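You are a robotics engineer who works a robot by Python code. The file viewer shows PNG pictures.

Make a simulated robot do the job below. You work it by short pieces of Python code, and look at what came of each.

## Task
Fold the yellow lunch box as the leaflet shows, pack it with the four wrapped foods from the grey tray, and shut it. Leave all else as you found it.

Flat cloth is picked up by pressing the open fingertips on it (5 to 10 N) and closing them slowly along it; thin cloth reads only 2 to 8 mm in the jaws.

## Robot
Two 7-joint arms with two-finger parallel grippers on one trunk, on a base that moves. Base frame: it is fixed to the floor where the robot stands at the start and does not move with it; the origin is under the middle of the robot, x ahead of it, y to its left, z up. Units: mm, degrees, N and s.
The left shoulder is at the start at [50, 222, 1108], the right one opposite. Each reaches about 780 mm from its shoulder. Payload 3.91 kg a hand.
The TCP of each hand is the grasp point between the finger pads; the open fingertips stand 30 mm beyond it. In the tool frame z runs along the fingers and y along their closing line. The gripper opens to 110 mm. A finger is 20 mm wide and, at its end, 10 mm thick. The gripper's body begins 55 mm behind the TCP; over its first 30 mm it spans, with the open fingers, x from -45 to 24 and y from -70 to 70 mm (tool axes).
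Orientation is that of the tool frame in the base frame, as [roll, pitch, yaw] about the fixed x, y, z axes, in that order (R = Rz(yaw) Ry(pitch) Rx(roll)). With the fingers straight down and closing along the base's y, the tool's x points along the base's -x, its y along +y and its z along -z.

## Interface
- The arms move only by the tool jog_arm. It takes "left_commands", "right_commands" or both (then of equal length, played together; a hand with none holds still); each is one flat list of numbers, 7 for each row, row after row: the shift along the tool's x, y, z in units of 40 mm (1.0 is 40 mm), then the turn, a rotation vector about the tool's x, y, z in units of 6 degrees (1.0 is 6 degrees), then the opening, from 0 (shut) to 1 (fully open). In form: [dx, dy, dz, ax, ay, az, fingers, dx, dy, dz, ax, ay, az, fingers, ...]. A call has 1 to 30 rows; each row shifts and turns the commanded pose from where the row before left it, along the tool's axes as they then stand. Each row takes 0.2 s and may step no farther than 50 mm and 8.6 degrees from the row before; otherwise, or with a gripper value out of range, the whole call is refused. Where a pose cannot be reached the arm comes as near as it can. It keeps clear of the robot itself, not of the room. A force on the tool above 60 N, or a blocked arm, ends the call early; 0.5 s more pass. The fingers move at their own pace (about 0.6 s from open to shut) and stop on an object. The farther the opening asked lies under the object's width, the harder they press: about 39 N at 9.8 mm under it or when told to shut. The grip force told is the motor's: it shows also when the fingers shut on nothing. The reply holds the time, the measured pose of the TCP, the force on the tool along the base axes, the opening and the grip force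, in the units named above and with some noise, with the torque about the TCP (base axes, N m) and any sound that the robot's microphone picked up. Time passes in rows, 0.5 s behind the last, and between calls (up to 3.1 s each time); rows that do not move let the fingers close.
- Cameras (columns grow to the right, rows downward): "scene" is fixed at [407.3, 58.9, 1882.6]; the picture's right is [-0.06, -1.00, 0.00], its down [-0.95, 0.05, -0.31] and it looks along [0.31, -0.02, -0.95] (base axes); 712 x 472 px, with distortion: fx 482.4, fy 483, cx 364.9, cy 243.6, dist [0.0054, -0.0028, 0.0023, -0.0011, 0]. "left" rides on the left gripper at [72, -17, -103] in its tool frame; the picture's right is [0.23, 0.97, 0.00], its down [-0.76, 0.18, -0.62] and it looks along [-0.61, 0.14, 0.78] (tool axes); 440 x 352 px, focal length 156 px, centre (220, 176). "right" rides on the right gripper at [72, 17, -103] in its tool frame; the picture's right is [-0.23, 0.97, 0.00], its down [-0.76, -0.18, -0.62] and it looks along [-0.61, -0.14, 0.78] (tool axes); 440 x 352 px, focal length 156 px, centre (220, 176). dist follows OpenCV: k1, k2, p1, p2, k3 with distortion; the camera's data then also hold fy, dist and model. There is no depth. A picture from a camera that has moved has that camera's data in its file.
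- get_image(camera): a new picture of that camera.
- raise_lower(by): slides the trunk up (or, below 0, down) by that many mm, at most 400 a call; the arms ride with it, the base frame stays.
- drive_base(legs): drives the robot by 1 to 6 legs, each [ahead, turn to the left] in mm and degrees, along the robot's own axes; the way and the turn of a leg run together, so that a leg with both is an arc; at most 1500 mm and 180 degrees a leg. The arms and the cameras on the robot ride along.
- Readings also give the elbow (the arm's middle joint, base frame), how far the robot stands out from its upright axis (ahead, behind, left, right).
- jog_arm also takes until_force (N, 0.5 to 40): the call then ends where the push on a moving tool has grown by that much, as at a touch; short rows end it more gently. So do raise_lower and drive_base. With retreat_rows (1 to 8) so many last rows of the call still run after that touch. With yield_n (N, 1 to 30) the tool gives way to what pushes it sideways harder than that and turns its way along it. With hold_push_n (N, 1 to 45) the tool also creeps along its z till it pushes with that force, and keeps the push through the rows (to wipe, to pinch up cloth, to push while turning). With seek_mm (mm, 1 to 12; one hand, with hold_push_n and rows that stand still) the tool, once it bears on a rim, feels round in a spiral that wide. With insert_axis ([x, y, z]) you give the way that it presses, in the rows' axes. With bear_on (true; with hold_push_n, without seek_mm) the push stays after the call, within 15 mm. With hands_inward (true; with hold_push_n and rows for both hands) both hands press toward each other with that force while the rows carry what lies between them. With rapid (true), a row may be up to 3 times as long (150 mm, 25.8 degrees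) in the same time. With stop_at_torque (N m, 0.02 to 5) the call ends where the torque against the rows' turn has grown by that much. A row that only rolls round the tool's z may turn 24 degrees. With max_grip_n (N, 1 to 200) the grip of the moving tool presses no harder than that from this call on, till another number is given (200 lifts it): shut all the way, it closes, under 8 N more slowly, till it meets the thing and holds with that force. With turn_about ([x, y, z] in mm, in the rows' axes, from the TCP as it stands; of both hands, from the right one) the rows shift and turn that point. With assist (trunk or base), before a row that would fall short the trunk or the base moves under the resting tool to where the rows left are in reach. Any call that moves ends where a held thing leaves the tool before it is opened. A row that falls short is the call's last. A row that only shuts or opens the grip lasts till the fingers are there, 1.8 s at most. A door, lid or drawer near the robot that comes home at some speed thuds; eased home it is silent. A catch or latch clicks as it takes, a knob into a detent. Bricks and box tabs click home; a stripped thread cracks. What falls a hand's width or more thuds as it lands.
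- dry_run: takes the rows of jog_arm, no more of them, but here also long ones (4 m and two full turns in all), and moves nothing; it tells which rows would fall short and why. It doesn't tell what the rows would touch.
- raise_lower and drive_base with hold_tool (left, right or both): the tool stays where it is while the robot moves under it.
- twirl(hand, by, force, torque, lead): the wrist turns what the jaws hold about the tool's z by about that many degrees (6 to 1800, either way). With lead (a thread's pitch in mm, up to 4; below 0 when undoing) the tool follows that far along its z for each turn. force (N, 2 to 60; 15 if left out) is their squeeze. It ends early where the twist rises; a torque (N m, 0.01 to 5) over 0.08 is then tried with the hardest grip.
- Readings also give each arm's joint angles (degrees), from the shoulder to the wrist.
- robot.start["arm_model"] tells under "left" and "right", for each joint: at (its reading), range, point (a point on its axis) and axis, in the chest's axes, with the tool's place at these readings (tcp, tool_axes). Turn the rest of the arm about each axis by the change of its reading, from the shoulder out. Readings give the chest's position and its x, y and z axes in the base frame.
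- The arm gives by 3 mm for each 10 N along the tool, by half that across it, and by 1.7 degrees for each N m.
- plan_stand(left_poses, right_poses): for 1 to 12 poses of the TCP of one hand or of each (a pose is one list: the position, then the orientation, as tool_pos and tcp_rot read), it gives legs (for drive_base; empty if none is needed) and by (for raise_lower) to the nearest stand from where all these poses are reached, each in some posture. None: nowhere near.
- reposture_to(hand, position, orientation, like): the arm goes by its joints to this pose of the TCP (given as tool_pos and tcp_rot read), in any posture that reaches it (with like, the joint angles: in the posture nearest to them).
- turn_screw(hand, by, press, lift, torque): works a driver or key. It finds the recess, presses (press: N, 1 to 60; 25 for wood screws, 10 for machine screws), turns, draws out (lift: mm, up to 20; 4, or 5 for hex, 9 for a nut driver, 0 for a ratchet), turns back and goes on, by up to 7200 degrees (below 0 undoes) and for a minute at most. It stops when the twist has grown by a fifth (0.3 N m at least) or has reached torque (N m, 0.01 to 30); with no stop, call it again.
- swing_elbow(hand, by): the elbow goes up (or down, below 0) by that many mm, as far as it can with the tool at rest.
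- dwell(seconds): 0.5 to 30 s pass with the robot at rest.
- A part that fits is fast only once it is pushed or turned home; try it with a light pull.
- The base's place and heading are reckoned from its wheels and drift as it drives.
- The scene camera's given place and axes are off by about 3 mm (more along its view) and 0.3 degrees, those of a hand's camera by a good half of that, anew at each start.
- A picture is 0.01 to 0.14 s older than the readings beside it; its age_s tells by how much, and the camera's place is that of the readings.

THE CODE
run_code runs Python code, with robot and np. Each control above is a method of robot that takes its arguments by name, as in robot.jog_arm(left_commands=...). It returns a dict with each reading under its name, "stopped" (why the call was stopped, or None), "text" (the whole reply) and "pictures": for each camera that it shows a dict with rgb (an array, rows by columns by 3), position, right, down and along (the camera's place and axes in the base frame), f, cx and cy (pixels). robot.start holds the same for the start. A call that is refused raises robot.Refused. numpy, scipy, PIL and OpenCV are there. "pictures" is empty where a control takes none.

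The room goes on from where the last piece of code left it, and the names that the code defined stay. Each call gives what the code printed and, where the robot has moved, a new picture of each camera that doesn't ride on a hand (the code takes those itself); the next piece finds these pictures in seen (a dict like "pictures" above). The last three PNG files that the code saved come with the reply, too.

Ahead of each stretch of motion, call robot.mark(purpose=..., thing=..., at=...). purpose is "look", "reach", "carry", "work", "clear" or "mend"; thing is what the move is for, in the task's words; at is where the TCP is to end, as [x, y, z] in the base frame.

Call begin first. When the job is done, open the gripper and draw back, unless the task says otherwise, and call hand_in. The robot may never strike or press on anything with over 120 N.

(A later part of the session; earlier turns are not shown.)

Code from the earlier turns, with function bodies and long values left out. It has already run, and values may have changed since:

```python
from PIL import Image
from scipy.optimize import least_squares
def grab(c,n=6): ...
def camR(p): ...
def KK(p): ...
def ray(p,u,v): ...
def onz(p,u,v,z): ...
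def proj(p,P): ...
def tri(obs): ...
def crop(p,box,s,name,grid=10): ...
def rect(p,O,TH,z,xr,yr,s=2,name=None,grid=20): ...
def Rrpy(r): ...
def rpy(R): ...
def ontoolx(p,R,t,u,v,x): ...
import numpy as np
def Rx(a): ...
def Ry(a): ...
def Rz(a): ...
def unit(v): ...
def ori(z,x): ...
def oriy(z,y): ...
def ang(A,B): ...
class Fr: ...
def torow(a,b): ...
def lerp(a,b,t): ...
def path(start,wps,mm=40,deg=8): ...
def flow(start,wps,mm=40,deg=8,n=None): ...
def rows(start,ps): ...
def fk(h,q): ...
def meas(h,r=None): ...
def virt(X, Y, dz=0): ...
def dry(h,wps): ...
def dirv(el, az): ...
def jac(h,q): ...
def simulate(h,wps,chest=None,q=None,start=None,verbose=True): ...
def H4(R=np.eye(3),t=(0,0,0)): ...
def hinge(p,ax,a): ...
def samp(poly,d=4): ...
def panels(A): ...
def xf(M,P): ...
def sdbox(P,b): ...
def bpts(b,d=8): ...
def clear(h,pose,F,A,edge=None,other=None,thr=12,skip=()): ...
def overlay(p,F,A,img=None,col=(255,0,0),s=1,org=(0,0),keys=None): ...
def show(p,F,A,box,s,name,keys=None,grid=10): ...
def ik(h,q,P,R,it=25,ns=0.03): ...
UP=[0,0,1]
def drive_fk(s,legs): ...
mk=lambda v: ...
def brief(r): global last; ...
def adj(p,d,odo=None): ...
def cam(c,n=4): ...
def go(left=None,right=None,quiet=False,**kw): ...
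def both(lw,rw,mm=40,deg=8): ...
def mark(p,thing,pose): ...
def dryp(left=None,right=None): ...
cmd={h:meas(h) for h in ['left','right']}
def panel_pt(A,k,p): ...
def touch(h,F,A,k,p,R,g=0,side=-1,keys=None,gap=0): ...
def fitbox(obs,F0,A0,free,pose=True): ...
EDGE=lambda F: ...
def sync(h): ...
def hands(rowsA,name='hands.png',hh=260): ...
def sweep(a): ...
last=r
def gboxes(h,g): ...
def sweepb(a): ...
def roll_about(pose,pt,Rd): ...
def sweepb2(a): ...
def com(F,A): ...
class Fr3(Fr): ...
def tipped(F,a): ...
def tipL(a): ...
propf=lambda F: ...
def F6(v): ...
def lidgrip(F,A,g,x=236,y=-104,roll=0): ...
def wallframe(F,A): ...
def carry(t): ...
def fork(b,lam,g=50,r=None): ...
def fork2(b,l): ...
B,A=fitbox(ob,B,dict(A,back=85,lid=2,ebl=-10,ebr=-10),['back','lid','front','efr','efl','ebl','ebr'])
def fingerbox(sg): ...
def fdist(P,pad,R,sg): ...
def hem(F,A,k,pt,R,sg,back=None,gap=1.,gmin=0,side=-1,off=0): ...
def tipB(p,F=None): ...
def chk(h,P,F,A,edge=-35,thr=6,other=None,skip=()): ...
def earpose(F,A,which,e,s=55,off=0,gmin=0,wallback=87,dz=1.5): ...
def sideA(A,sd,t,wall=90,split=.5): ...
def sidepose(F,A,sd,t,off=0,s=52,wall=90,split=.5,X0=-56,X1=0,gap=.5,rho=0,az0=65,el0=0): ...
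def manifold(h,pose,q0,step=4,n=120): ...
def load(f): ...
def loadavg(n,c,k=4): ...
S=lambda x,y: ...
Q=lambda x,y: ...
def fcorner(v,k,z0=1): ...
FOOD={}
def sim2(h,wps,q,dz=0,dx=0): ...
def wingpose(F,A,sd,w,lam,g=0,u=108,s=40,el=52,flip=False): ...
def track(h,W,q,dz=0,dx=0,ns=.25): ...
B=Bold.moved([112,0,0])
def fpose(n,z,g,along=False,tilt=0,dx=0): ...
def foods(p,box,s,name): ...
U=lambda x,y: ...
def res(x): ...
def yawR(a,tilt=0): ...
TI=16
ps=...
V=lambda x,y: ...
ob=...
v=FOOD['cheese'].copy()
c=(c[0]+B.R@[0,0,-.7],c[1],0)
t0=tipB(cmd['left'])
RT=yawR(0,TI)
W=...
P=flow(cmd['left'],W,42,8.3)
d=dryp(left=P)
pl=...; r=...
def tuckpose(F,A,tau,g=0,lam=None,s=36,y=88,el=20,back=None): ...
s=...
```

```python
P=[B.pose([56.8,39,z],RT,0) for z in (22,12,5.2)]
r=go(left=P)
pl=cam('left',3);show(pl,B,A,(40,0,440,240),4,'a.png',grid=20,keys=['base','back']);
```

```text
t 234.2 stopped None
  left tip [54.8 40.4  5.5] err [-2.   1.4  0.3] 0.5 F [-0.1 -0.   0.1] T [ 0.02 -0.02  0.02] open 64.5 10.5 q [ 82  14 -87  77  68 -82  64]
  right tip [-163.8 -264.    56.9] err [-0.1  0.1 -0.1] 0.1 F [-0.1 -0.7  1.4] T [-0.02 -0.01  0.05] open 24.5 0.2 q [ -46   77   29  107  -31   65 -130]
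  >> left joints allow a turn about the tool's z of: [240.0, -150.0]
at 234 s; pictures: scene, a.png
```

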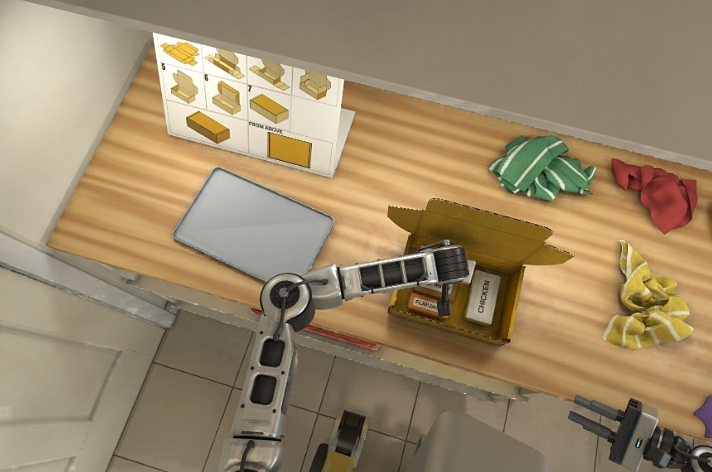

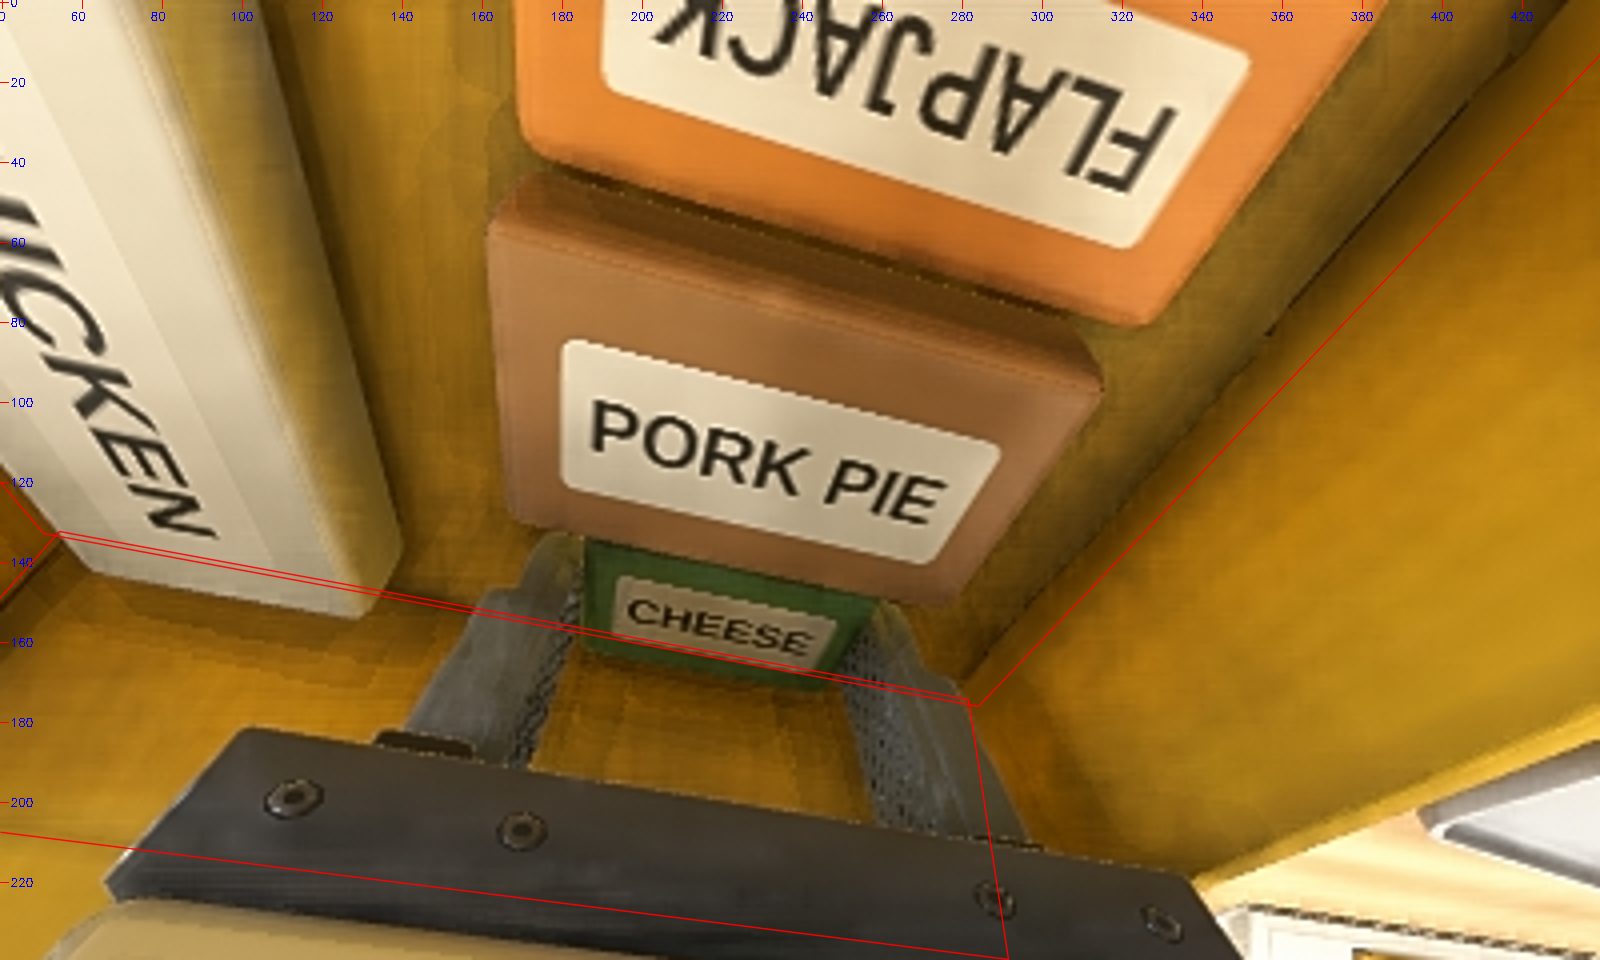

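```python
def backoff(p,d,g=None): return (p[0]-p[1][:,2]*d,p[1],p[2] if g is None else g/110)
TK=dict(s=35,y=88,el=27);WG={1:dict(u=100,s=42,el=47,flip=True),-1:dict(u=100,s=42,el=52,flip=False)}
A['lid']=6.5
c=cmd['left'];c1=(c[0]+B.R@[0,0,-.6],c[1],0);c2=(c1[0],c[1],73/110)
tk,_=tuckpose(B,A,0,24,**TK);tkpre=backoff(tk,42)
W=[B.pose([54,39,40],RT,73),B.pose([38,48,98],yawR(4,12),66),B.pose([-2,125,175],ori(dirv(66,-84),[-1,-.7,.3]),40),B.pose([22,172,272],ori(dirv(38,-88),[-.3,-.6,.8]),24),tkpre]
PL=flow(c2,W,36,8.3)
chk('left',PL,B,A,edge=-147,thr=12)
wr,_=wingpose(B,A,-1,0,A['lid'],24,**WG[-1]);wrpre=backoff(wr,52)
WR=[B.pose([-70,-268,120],ori(dirv(30,86),[-.2,0,1]),24),B.pose([50,-225,210],ori(dirv(48,90),UP),24),wrpre]
PR=flow(cmd['right'],WR,36,8,n=len(PL))
chk('right',PR,B,A,edge=-147,thr=12)
print(len(PL),tipB(tkpre),tipB(wrpre));print(dryp(left=[c1,c2]+PL,right=[cmd['right']]*2+PR))
for tau in (0,40,80,105,120):
    p,Aa=tuckpose(B,A,tau,2.5,**TK);print(tau,tipB(p),[x for x in clear('left',p,B,Aa,thr=15,other=wr) if x[2]!='tuck'][:4])
simulate('left',W+[tuckpose(B,A,t,2.5,**TK)[0] for t in (0,40,80,120)]);simulate('right',WR+[wr]);
```

```text
0 [53.9 39.  40.2] 73 [(7.6, 'lump', 'lid')]
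1 [44.6 44.3 74.3] 69 [(11.3, 'lump', 'lid')]
16 [ 77.4 125.4 279.7] [  79.7 -185.   211.7]
every row is in reach
0 [ 78.   88.  260.7] []
40 [ 55.8  88.  251.7] []
80 [ 44.6  88.  230.6] []
105 [ 45.8  88.  215.5] []
120 [ 49.6  88.  207.1] [(9.2, 'body', 'wl')]
left 0 [ 86  14 -86  77  71 -85  64] err 0 0 worst 0 elb [343. 274. -20.] wr [490.  26. -11.]
left 1 [ 93  15 -85  78  81 -91  67] err 0 0 worst 0 elb [342. 279.  19.] wr [489.  32.  51.]
left 2 [ 94  39 -74  88 106 -88  90] err 0 0 worst 0 elb [291. 396.  22.] wr [483. 201. 113.]
left 3 [ 92  46 -63  73 127 -87 110] err 0 0 worst 0 elb [268. 425.  16.] wr [509. 333. 145.]
left 4 [ 89  33 -58  55 128 -85 118] err 0 0 worst 0 elb [308. 371.   5.] wr [567. 310. 117.]
left 5 [ 85  31 -57  59 125 -81 120] err 0 0 worst 0 elb [315. 359. -10.] wr [568. 272.  98.]
left 6 [ 69  43 -47  91 110 -57 100] err 0 0 worst 0 elb [268. 414. -67.] wr [483. 271.  63.]
left 7 [ 47  44 -34 104 104 -38  61] err 0 0 worst 0 elb [ 224.  420. -140.] wr [439. 271. -18.]
left 8 [ 30  23 -13  95 114 -48  -4] err 0 0 worst 0 elb [ 204.  334. -229.] wr [ 459.  271. -108.]
right 0 [ -45  114   23   88   -6   69 -119] err 0 0 worst 0 elb [ 154. -491.   76.] wr [ 421. -472.  -32.]
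right 1 [-54 146  33  54  -4  84 -94] err 0 0 worst 0 elb [ 265. -381.  133.] wr [ 553. -384.  111.]
right 2 [-66 147  62  48 -28  85 -81] err 0 0 worst 0 elb [ 290. -369.   98.] wr [ 575. -332.  122.]
right 3 [-66 147  57  57 -26  74 -81] err 3 1 worst 3 elb [ 291. -370.   95.] wr [ 571. -302.   82.]
at 234 s; pictures: scene
```

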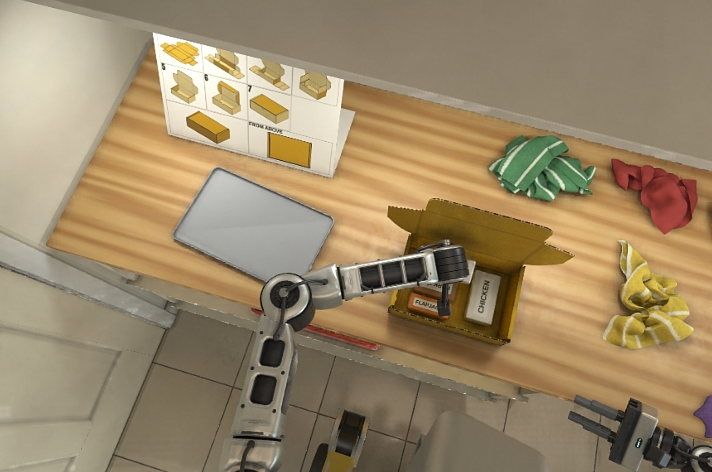

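```python
WR=[B.pose([-70,-245,62],ori(dirv(19,88),[-.25,0,1]),24),B.pose([10,-222,80],ori(dirv(24,93),UP),24),B.pose([62,-215,150],ori(dirv(38,92),UP),24),B.pose([78,-200,205],ori(dirv(49,90),UP),24),wrpre]
PR=flow(cmd['right'],WR,36,8,n=len(PL))
chk('right',PR,B,A,edge=-147,thr=25)
qR=simulate('right',PR[1::2]+[wr]);print(dryp(right=PR+[wr]))
```

```text
13 [  71.2 -206.3  181.3] 24 [(24.0, 'fa', 'wr')]
14 [  76.8 -201.1  200.9] 24 [(22.8, 'fa', 'wr')]
15 [  79.7 -185.   211.7] 24 [(21.0, 'fa', 'wr'), (21.0, 'fb', 'wr')]
right 0 [ -50  103   17   97   -1   63 -144] err 0 0 worst 0 elb [ 120. -510.   34.] wr [ 357. -475. -127.]
right 1 [ -62  118   22   85   12   70 -143] err 0 0 worst 0 elb [ 189. -481.   52.] wr [ 415. -468. -128.]
right 2 [ -66  130   21   75   20   76 -137] err 0 0 worst 0 elb [ 238. -445.   63.] wr [ 466. -454. -114.]
right 3 [ -66  147    6   65   38   84 -134] err 4 1 worst 4 elb [ 287. -382.   84.] wr [ 511. -436.  -90.]
right 4 [ -66  147   16   57   27   83 -121] err 0 0 worst 0 elb [ 289. -380.   85.] wr [ 543. -422.  -44.]
right 5 [ -66  147   29   50   11   83 -108] err 0 0 worst 0 elb [ 289. -378.   87.] wr [ 567. -404.   12.]
right 6 [-65 147  43  47  -7  84 -94] err 0 0 worst 0 elb [ 289. -373.   96.] wr [ 576. -375.   72.]
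right 7 [-66 147  62  48 -28  85 -81] err 0 0 worst 0 elb [ 290. -369.   98.] wr [ 575. -332.  122.]
right 8 [-66 147  57  57 -26  74 -81] err 3 1 worst 3 elb [ 291. -370.   95.] wr [ 571. -302.   82.]
every row is in reach
at 234 s; pictures: scene
```

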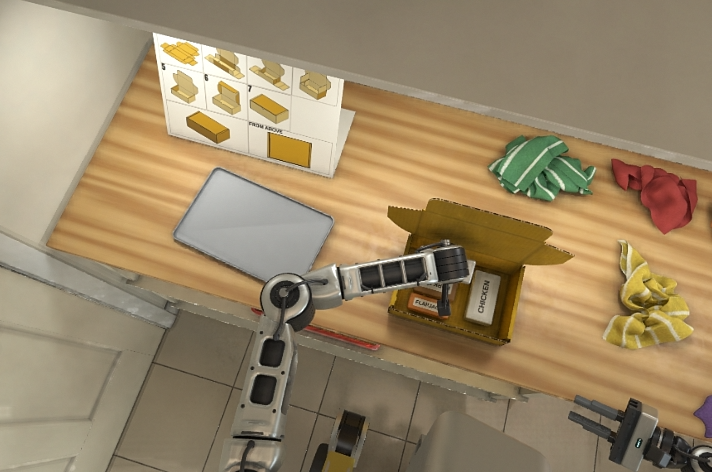

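```python
C0=np.array(last['chest position']);Rc0=Rz(last['robot x, y, heading'][2])
for el,fl,q in((52,False,[90,40,-75,50,-58,88,-70]),(58,False,[90,40,-75,50,-58,88,-70]),(47,True,[90,40,-70,50,110,-88,-55])):
  for dz in (0,-50):
    W_=[wingpose(B,A,-1,w,lam,0,100,42,el,fl)[0] for w,lam in((0,6),(45,6),(90,6),(90,25),(90,38))]
    for lam in (43,49,55):
        o=track('right',W_+[wingpose(B,A,-1,90,lam,0,100,42,el,fl)[0]],q,dz,ns=.1);print(el,fl,dz,lam,o[0],o[1],o[2][0],o[2][-1])
qa=np.array(last['right_joint angles'])
def jointpath(h,qa,qb,n=10):
    out=[]
    for s in np.linspace(0,1,n+1):
        p,R,J,pts=jac(h,qa+(np.array(qb)-qa)*s);out.append((C0+Rc0@p,Rc0@R,24/110))
    return out
for fl,el,q in((False,52,[80,40,-65,50,-62,88,-70]),(True,47,[80,40,-65,50,110,-88,-55])):
    pre_=backoff(wingpose(B,A,-1,0,A['lid'],24,100,42,el,fl)[0],80)
    qb,e1,e2,_=ik('right',q,Rc0.T@(pre_[0]-C0),Rc0.T@pre_[1],80);print(fl,qb.round(),e1)
    for p in jointpath('right',qa,qb,8): print('   ',tipB(p),(B.R.T@p[1][:,2]).round(2),clear('right',p,B,A,edge=-147,thr=30)[:2])
```

```text
52 False 0 43 3 0 [97, 35, -86, 54, -55, 86, -70] [125, 14, -147, 135, -164, 87, 147]
52 False 0 49 11 0 [97, 35, -86, 54, -55, 86, -70] [119, 9, -147, 134, -164, 97, 150]
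52 False 0 55 19 0 [97, 35, -86, 54, -55, 86, -70] [114, 5, -147, 131, -164, 107, 153]
52 False -50 43 0 0 [103, 32, -88, 48, -52, 90, -70] [120, 32, -130, 138, -164, 87, 124]
52 False -50 49 2 0 [103, 32, -88, 48, -52, 90, -70] [130, 13, -147, 138, -164, 91, 149]
52 False -50 55 10 0 [103, 32, -88, 48, -52, 90, -70] [124, 8, -147, 136, -164, 102, 152]
58 False 0 43 0 0 [99, 33, -88, 54, -58, 87, -68] [116, 30, -133, 136, -164, 84, 126]
58 False 0 49 4 0 [99, 33, -88, 54, -58, 87, -68] [123, 13, -147, 135, -164, 89, 148]
58 False 0 55 12 0 [99, 33, -88, 54, -58, 87, -68] [117, 8, -147, 133, -164, 99, 151]
58 False -50 43 0 4 [106, 30, -91, 48, -55, 92, -68] [104, 42, -108, 137, -160, 88, 103]
58 False -50 49 0 0 [106, 30, -91, 48, -55, 92, -68] [124, 28, -136, 139, -164, 87, 131]
58 False -50 55 4 0 [106, 30, -91, 48, -55, 92, -68] [127, 12, -147, 138, -164, 93, 149]
47 True 0 43 0 9 [85, 33, -61, 53, 111, -92, -68] [54, 43, -79, 134, -20, -87, 82]
47 True 0 49 0 9 [85, 33, -61, 53, 111, -92, -68] [41, 42, -74, 132, -35, -82, 81]
47 True 0 55 0 9 [85, 33, -61, 53, 111, -92, -68] [31, 41, -69, 129, -48, -75, 82]
47 True -50 43 0 6 [92, 31, -63, 48, 113, -96, -67] [71, 44, -85, 138, -7, -93, 86]
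47 True -50 49 0 6 [92, 31, -63, 48, 113, -96, -67] [57, 44, -79, 137, -23, -89, 82]
47 True -50 55 0 6 [92, 31, -63, 48, 113, -96, -67] [43, 42, -73, 135, -38, -83, 80]
False [103.  34. -85.  43. -54.  97. -74.] 1.288058576078107e-11
    [-165.4 -266.6   56.6] [ 0.19  0.92 -0.35] []
    [-140.3 -289.3   47.5] [ 0.26  0.92 -0.3 ] []
    [-111.4 -289.9   38.6] [ 0.26  0.93 -0.25] [(13.8, 'lump', 'table'), (24.4, 'fb', 'table')]
    [ -77.1 -271.1   36.1] [ 0.21  0.95 -0.21] [(8.0, 'lump', 'table'), (12.9, 'wrist', 'table')]
    [ -40.2 -240.6   45.1] [ 0.12  0.97 -0.22] [(18.4, 'lump', 'table'), (25.5, 'wrist', 'table')]
    [  -4.3 -208.9   67.4] [ 0.01  0.96 -0.29] []
    [  28.6 -186.9  103.8] [-0.06  0.9  -0.43] []
    [  57.7 -183.4  157. ] [-0.07  0.79 -0.61] [(2.6, 'fa', 'wr'), (20.5, 'fa2', 'wr')]
    [  79.  -202.3  233.7] [ 0.03  0.62 -0.79] []
True [  94.   34.  -64.   42.  114. -101.  -73.] 5.279098224095466e-13
    [-165.4 -266.6   56.6] [ 0.19  0.92 -0.35] []
    [ -45.4 -337.2  111.1] [ 0.69  0.72 -0.05] []
    [  35.  -439.7  129.9] [0.95 0.31 0.11] []
    [  87.2 -512.8   97.8] [ 1.   -0.05  0.  ] []
    [ 129.5 -515.7   44.5] [ 0.95 -0.15 -0.28] [(0.0, 'body', 'table'), (24.5, 'fa', 'table')]
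    [ 161.3 -450.5   16.5] [ 0.83  0.02 -0.56] [(1.3, 'fa', 'table'), (7.6, 'body', 'table')]
    [ 168.  -352.7   41.6] [ 0.63  0.31 -0.72] [(28.0, 'fa', 'table')]
    [ 139.9 -263.3  118.6] [ 0.34  0.56 -0.75] []
    [  79.1 -207.6  229.2] [ 0.03  0.68 -0.73] []
at 234 s; pictures: none, as the robot has not moved
```

```python
for tr in (45,55):
  for u,s,el in((100,44,58),(104,44,60),(108,45,60),(96,45,56)):
    p,Aa=wingpose(B,dict(A,tuck=tr,wl=92,wr=92),-1,92,6,10,u,s,el,False)
    print(tr,(u,s,el),[x for x in clear('right',p,B,Aa,thr=20) if x[2]!='wr'][:3])
WG[-1]=dict(u=100,s=44,el=58,flip=False)
wr,_=wingpose(B,A,-1,0,A['lid'],24,**WG[-1]);wrpre=backoff(wr,52)
mark('reach','right wing of the lid',wr)
r=robot.swing_elbow(hand='right',by=-110);brief(r);print(B.l(r['right_elbow']))
WR=[B.pose([-70,-245,62],ori(dirv(19,88),[-.25,0,1]),24),B.pose([10,-222,80],ori(dirv(25,93),UP),24),B.pose([62,-212,150],ori(dirv(41,92),UP),24),B.pose([78,-198,205],ori(dirv(54,90),UP),24),wrpre]
PR=flow(cmd['right'],WR,36,8,n=len(PL))
qR=simulate('right',PR[1::2]+[wr]);print(dryp(right=PR+[wr]))
```

```text
45 (100, 44, 58) []
45 (104, 44, 60) [(19.1, 'body', 'tuck')]
45 (108, 45, 60) [(18.0, 'body', 'tuck')]
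45 (96, 45, 56) []
55 (100, 44, 58) [(13.2, 'body', 'tuck')]
55 (104, 44, 60) [(8.2, 'body', 'tuck')]
55 (108, 45, 60) [(8.4, 'body', 'tuck')]
55 (96, 45, 56) [(19.2, 'body', 'tuck')]
t 235.4 stopped None
  left tip [55.2 40.4  5.8] err [-1.6  1.5  0.6] 0.5 F [ 0.3 -0.8 -0.1] T [-0.02 -0.01  0.02] open 64.5 10.3 q [ 82  14 -87  76  68 -82  64]
  right tip [-163.5 -263.9   56.7] err [ 0.1  0.1 -0.3] 0.1 F [0.5 0.4 0.3] T [0.01 0.01 0.04] open 24.5 0.1 q [ -20   55   24  107  -54   82 -112]
[-490.85 -447.61  103.9 ]
right 0 [   0   60    3   97  -51   81 -106] err 0 0 worst 0 elb [  69. -482. -146.] wr [ 357. -475. -128.]
right 1 [ 21  57 -14  85 -52  87 -99] err 0 0 worst 0 elb [ 128. -468. -150.] wr [ 416. -468. -129.]
right 2 [ 37  52 -25  75 -55  91 -90] err 0 0 worst 0 elb [ 180. -451. -141.] wr [ 467. -453. -112.]
right 3 [ 52  45 -35  62 -59  95 -84] err 0 0 worst 0 elb [ 231. -426. -121.] wr [ 518. -435.  -92.]
right 4 [ 64  43 -43  58 -63  96 -80] err 0 0 worst 0 elb [ 260. -416.  -87.] wr [ 544. -416.  -36.]
right 5 [ 76  39 -51  51 -67  99 -77] err 0 0 worst 0 elb [ 287. -398.  -46.] wr [ 567. -393.   23.]
right 6 [ 87  35 -59  48 -71 100 -72] err 0 0 worst 0 elb [ 302. -381.   -3.] wr [ 576. -360.   86.]
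right 7 [ 95  32 -67  49 -74 100 -67] err 0 0 worst 0 elb [ 311. -363.   33.] wr [ 575. -311.  138.]
right 8 [ 91  32 -70  55 -72  93 -65] err 0 0 worst 0 elb [ 312. -365.   12.] wr [ 576. -283.   94.]
every row is in reach
at 235 s; pictures: scene
```

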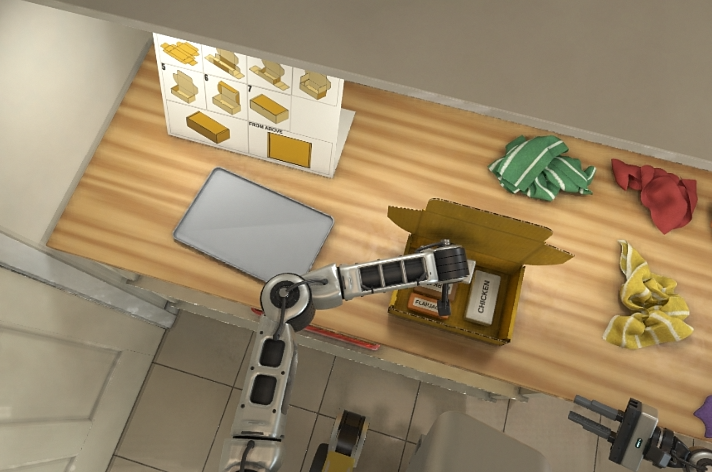

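```python
mark('clear','cheese',W[1]);r=go(left=[c1,c2],quiet=True)
mark('reach','tuck and right wing of the lid',tk)
r=go(left=PL,right=PR,max_grip_n=200)
ps,pl,pr=cam('scene'),cam('left'),cam('right')
show(ps,B,A,(340,150,640,370),4,'s.png',grid=20,keys=['base','front','lid','tuck','wl','wr'])
hands([(pl,pr,B,A)])
```

```text
t 240.1 stopped None
  left tip [ 74.2 124.9 281.4] err [-3.  -0.6  1.8] 0.4 F [ 0.2 -0.2  0.5] T [ 0.02 -0.02 -0.01] open 24.1 0.1 q [ 86  32 -52  56 123 -88 120]
  right tip [  78.5 -183.2  214.4] err [-1.  -0.8 -0.5] 0.4 F [ 0.9 -0.1 -0.5] T [ 0.02 -0.02  0.02] open 24.5 0.0 q [ 88  28 -47  49 -89 107 -66]
  >> left joints allow a turn about the tool's z of: [290.0, -60.0]
  >> right joints allow a turn about the tool's z of: [230.0, -100.0]
at 240 s; pictures: scene, s.png, hands.png
```

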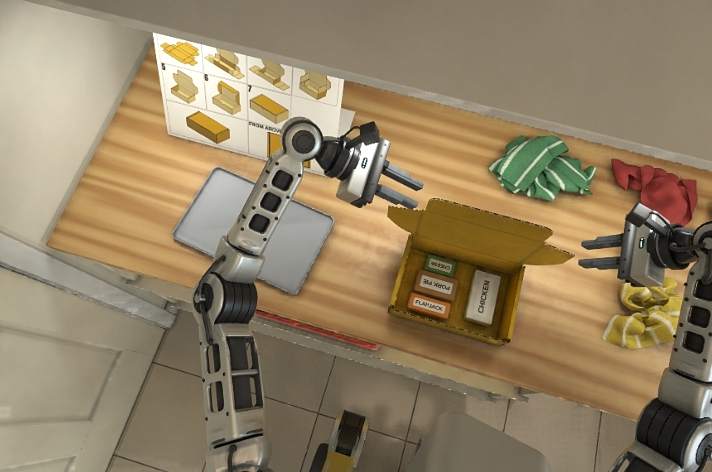

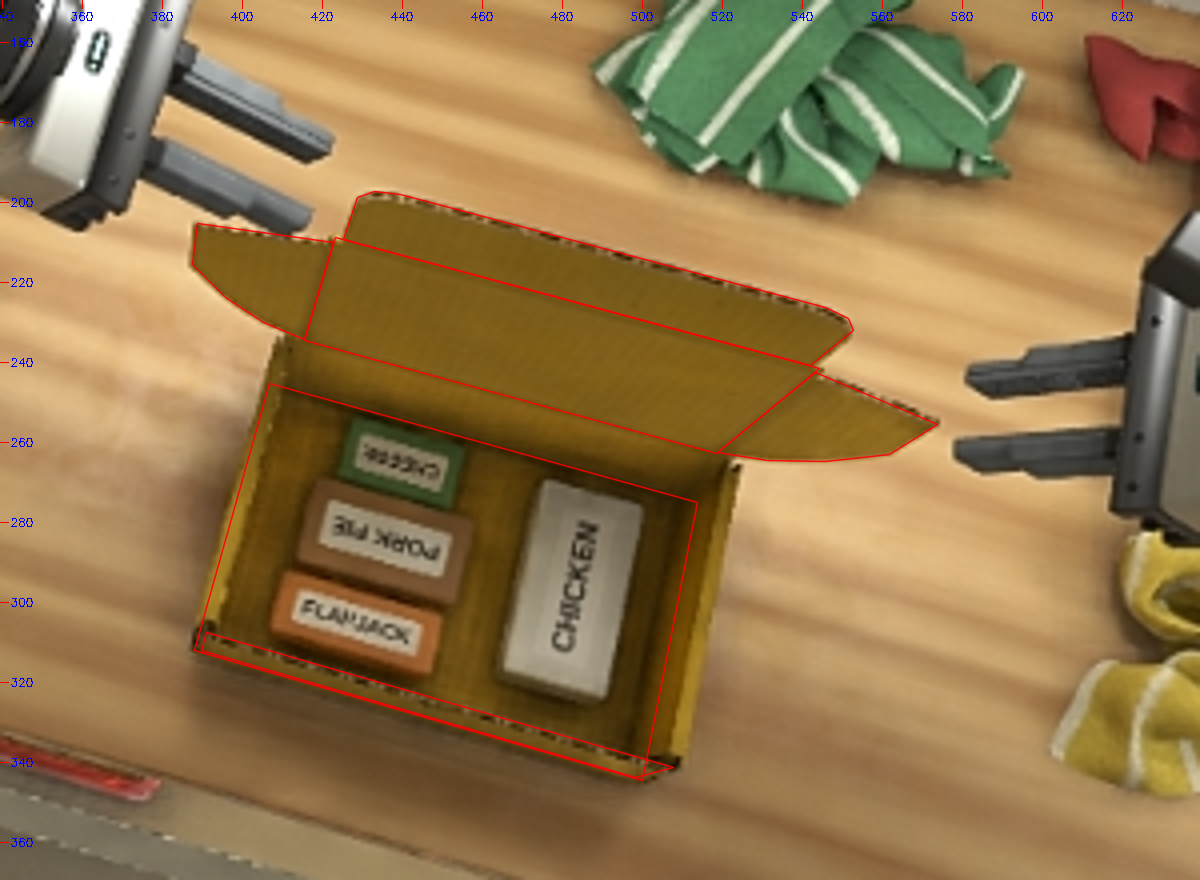

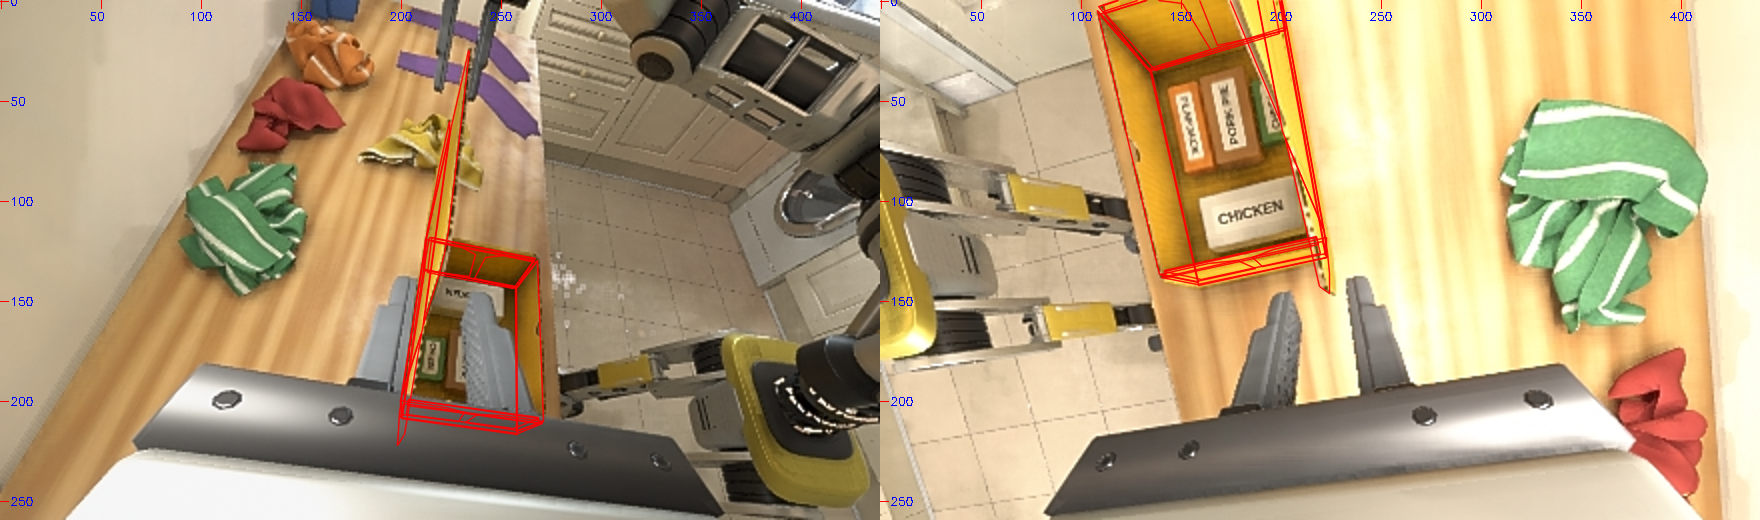

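```python
K=['lid','tuck','wl','wr']
a=np.hstack([show(pl,B,A,(185,10,265,225),5,None,keys=K),crop(pl,(185,10,265,225),5,None,10)])
Image.fromarray(a).save('a.png')
a=np.hstack([show(pr,B,A,(160,0,250,160),7,None,keys=K),crop(pr,(160,0,250,160),7,None,10)])
Image.fromarray(a).save('b.png')
```

```text
at 240 s; pictures: a.png, b.png
```

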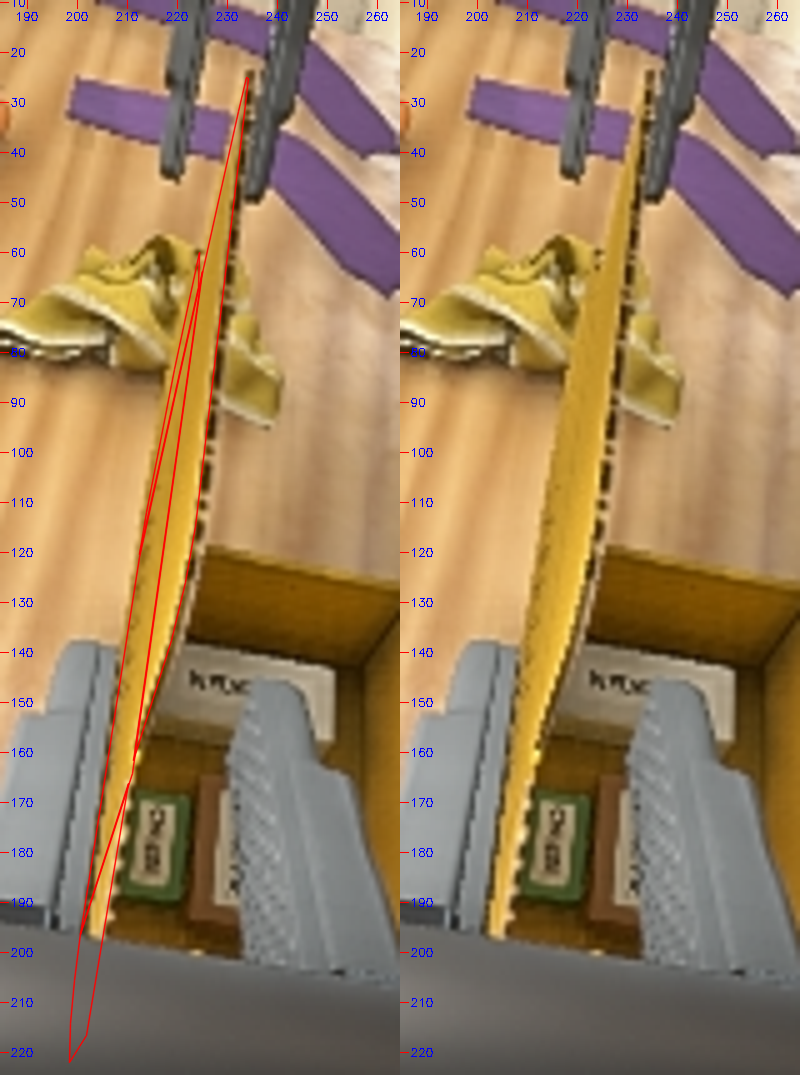

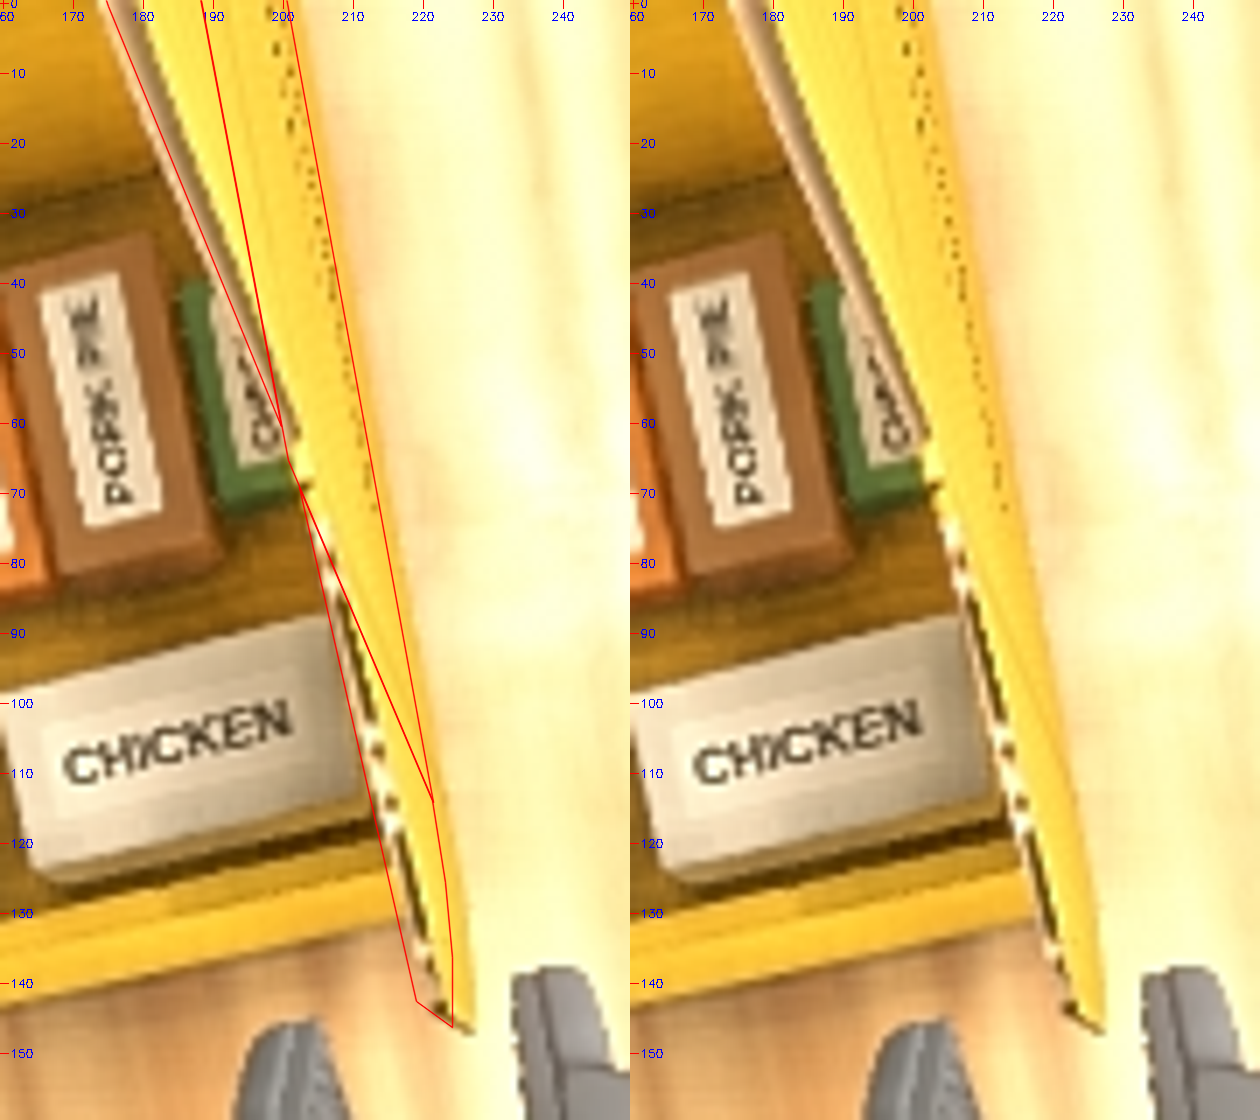

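```python
sync('left');sync('right')
A.update(lid=6.8,wr=-2,tuck=1)
tk,_=tuckpose(B,A,1,22,**TK);wr,_=wingpose(B,A,-1,-2,A['lid'],22,**WG[-1])
PL=flow(cmd['left'],[backoff(tk,24),tk],14,8,n=4);PR=flow(cmd['right'],[backoff(wr,34),wr],14,8,n=4)
r=go(left=PL,right=PR)
pl,pr=cam('left'),cam('right')
a=np.hstack([show(pl,B,A,(170,60,280,200),6,None,keys=K),show(pr,B,A,(165,60,275,200),6,None,keys=K)]);Image.fromarray(a).save('a.png')
```

```text
t 241.3 stopped None
  left tip [ 76.1  90.1 259.1] err [-0.2  2.1 -1.6] 0.3 F [-0.1 -0.9 -0.4] T [ 0.01 -0.04 -0.02] open 22.1 0.1 q [ 83  30 -52  60 121 -82 121]
  right tip [  82.4 -153.9  170.6] err [ 0.1  1.2 -0. ] 0.6 F [0.2 0.1 0.6] T [-0.01 -0.    0.  ] open 22.6 0.0 q [ 83  27 -48  54 -90 102 -65]
  >> left joints allow a turn about the tool's z of: [290.0, -70.0]
  >> right joints allow a turn about the tool's z of: [230.0, -100.0]
at 241 s; pictures: scene, a.png
```

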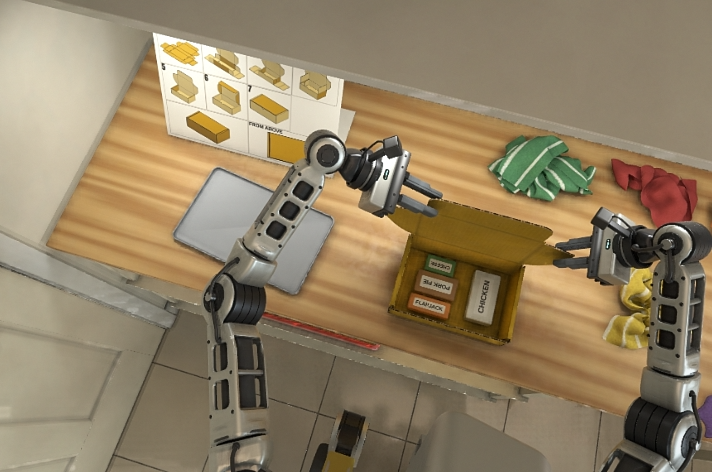

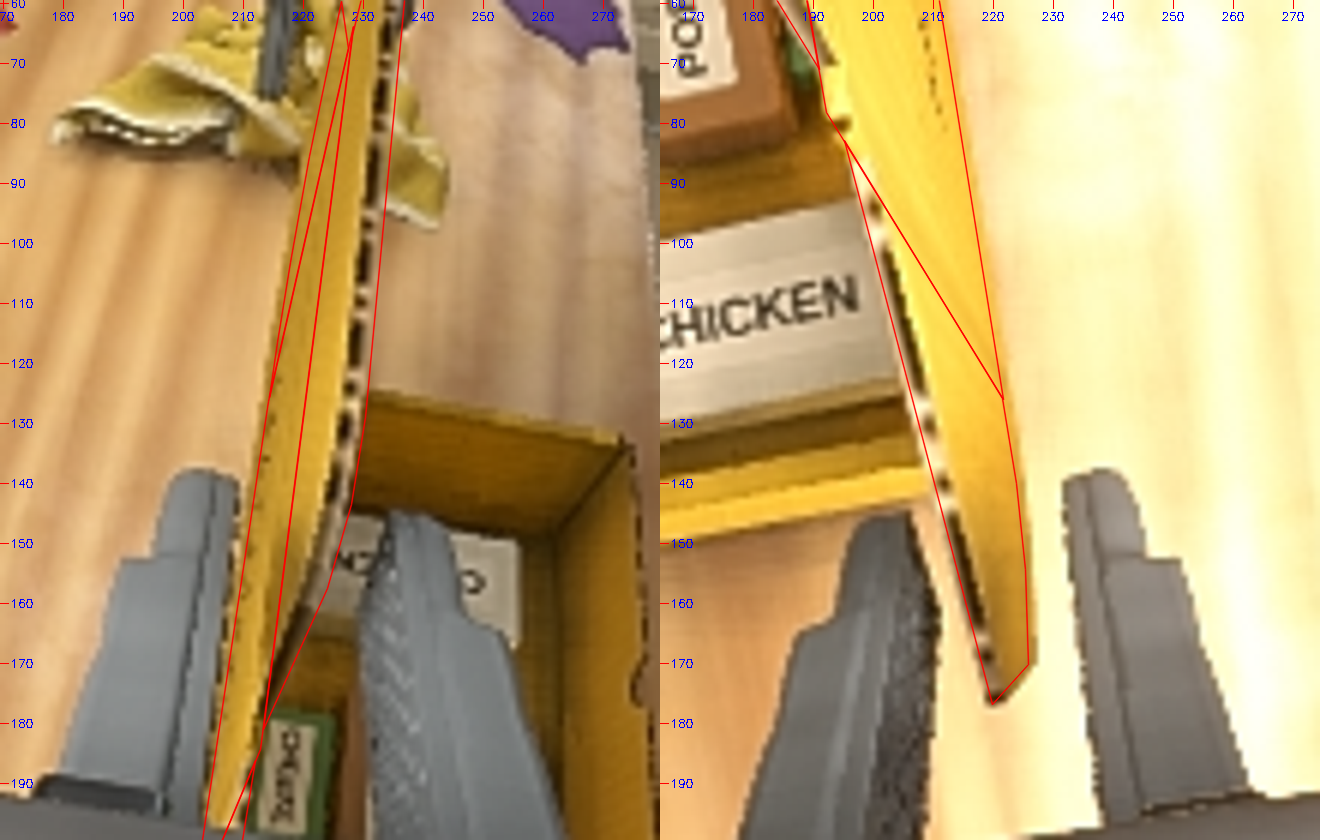

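```python
TK=dict(s=36,y=86.5,el=27)
mark('work','tuck of the lid',tuckpose(B,A,120,0,**TK)[0])
r=go(left=[tuckpose(B,A,1,12,**TK)[0],tuckpose(B,A,1,0,**TK)[0],tuckpose(B,A,1,0,**TK)[0]],right=[(wr[0],wr[1],0)]*3)
P=[tuckpose(B,A,t,0,**TK)[0] for t in (6,13,21,29,37,45)]
if abs(r['left_force'][0])<8: r=go(left=P)
Aa=dict(A,tuck=45)
ps,pl,pr=cam('scene'),cam('left'),cam('right')
show(ps,B,Aa,(340,150,640,370),4,'s.png',grid=20,keys=['base','front','lid','tuck','wl','wr'])
hands([(pl,pr,B,Aa)])
```

```text
t 242.3 stopped None
  left tip [ 76.   87.5 261.1] err [-0.3  1.  -0.5] 0.2 F [0.  0.8 0.1] T [0.02 0.06 0.08] open 1.4 38.8 q [ 83  30 -52  60 121 -82 121]
  right tip [  82.6 -154.1  171. ] err [0.5 1.  0.3] 0.3 F [ 0.6 -1.3  0.2] T [0.01 0.04 0.  ] open 2.2 39.4 q [ 83  27 -49  53 -89 103 -66]
  >> left joints allow a turn about the tool's z of: [290.0, -70.0]
  >> right joints allow a turn about the tool's z of: [230.0, -100.0]
t 244.1 stopped None
  left tip [ 52.2  89.1 248.5] err [-0.   2.5 -1.6] 0.5 F [ 1.3 -0.4  3.1] T [-0.04  0.17  0.05] open 1.4 38.6 q [ 67  44 -46  94 109 -53  97]
  right tip [  84.  -154.8  170.3] err [ 1.7  0.3 -0.4] 0.6 F [ 0.6 -0.2 -0.2] T [-0.02 -0.32 -0.01] open 2.2 38.9 q [ 83  27 -48  54 -90 102 -66]
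  >> left joints allow a turn about the tool's z of: [270.0, -80.0]
at 244 s; pictures: scene, s.png, hands.png
```

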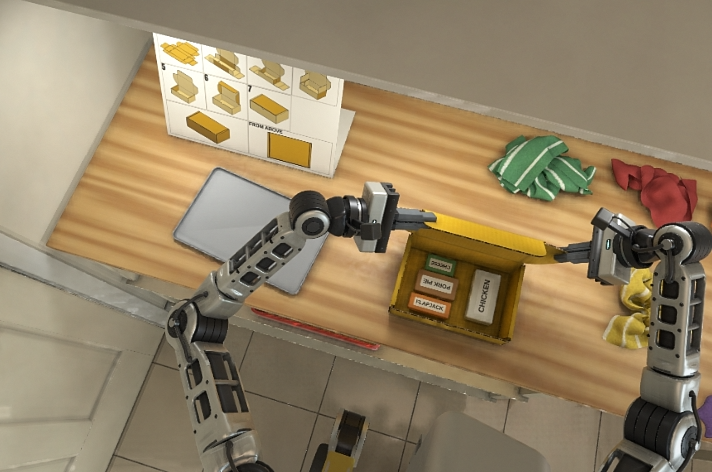

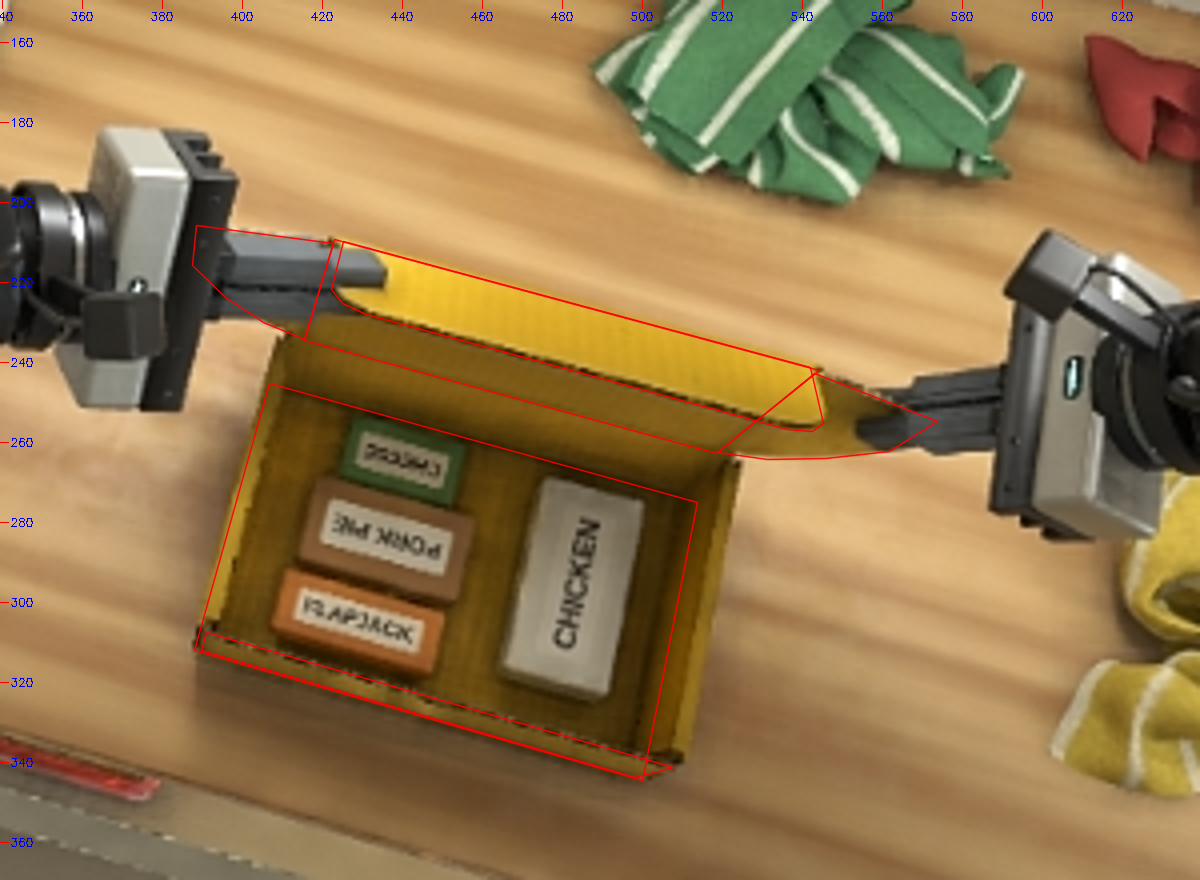

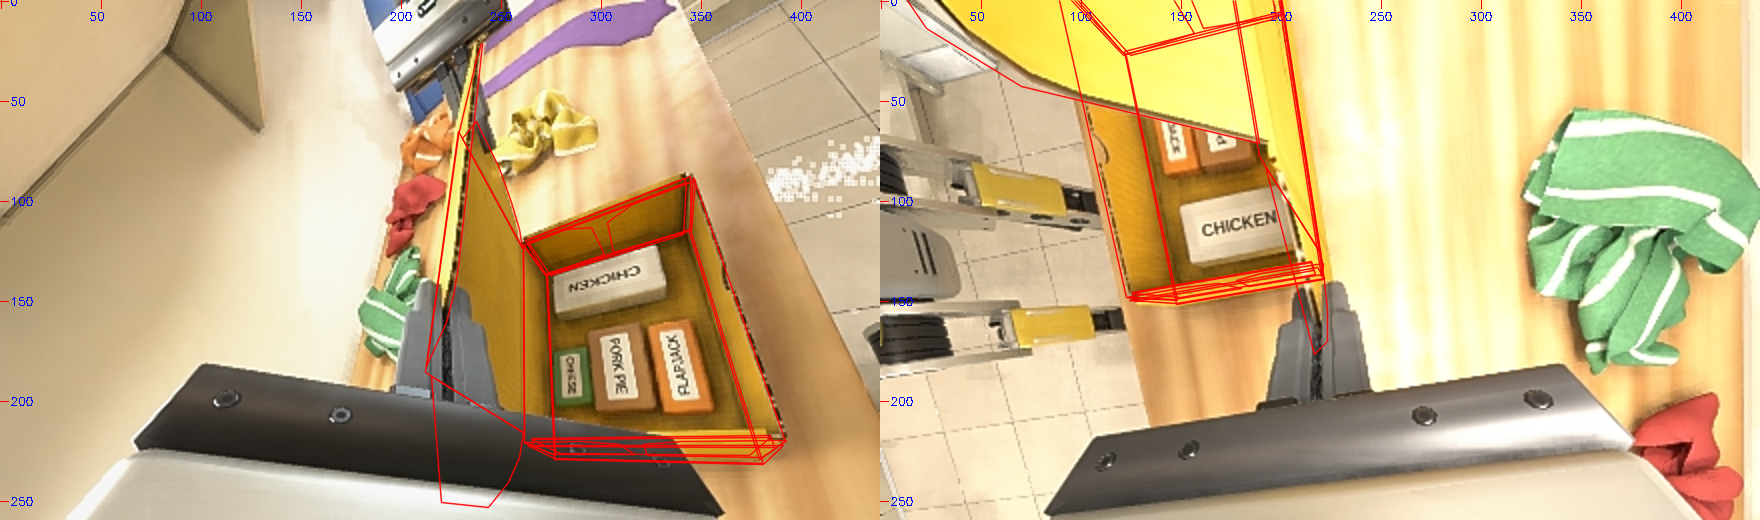

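```python
P=[tuckpose(B,A,t,0,**TK)[0] for t in np.linspace(45,120,11)[1:]]
d=dryp(left=P);print(d)
if 'every row' in d: r=go(left=P)
Aa=dict(A,tuck=120)
ps,pl,pr=cam('scene'),cam('left'),cam('right')
hands([(pl,pr,B,Aa)])
# next: to the left wing
wl,_=wingpose(B,A,1,0,A['lid'],22,**WG[1]);wlpre=backoff(wl,50)
c=cmd['left'];o1=(c[0],c[1],34/110)
W=[backoff(c,36,34),B.pose([45,185,218],lerp((c[0],B.R.T@c[1],0),(c[0],B.R.T@wl[1],0),.5)[1],26),wlpre]
PL=flow(o1,W,30,8)
chk('left',[o1],B,dict(A,tuck=100),thr=10);chk('left',PL,B,dict(A,tuck=50),thr=14)
print(len(PL),dryp(left=[o1]+PL+[wl]));simulate('left',W+[wl]);
```

```text
every row is in reach
t 246.4 stopped None
  left tip [ 48.2  87.1 207.6] err [0.2 0.5 1. ] 0.7 F [-0.1  0.1  5. ] T [ 0.12 -0.01 -0.1 ] open 1.4 39.3 q [ 31  26 -17  95 119 -45  -7]
  right tip [  84.  -154.5  170.3] err [ 1.7  0.6 -0.4] 0.5 F [0.  1.7 0.5] T [ 0.06 -0.29  0.  ] open 2.2 38.9 q [ 83  27 -48  54 -90 102 -66]
  >> left joints allow a turn about the tool's z of: [170.0, -200.0]
0 [ 48.   86.5 206.4] 34 [(-3.2, 'fb', 'tuck'), (2.9, 'fb2', 'tuck')]
13 every row is in reach
left 0 [ 26  27 -11  97 119 -49  -7] err 0 0 worst 0 elb [ 183.  356. -231.] wr [ 443.  300. -118.]
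left 1 [ 55  34 -16  72 113 -90 -30] err 0 0 worst 0 elb [ 265.  384. -128.] wr [521. 385.   7.]
left 2 [  82   32  -44   56  100 -100  -62] err 0 0 worst 0 elb [310. 366. -23.] wr [566. 324. 106.]
left 3 [ 78  31 -48  60 100 -94 -61] err 0 0 worst 0 elb [311. 361. -42.] wr [567. 290.  69.]
at 246 s; pictures: scene, hands.png
```

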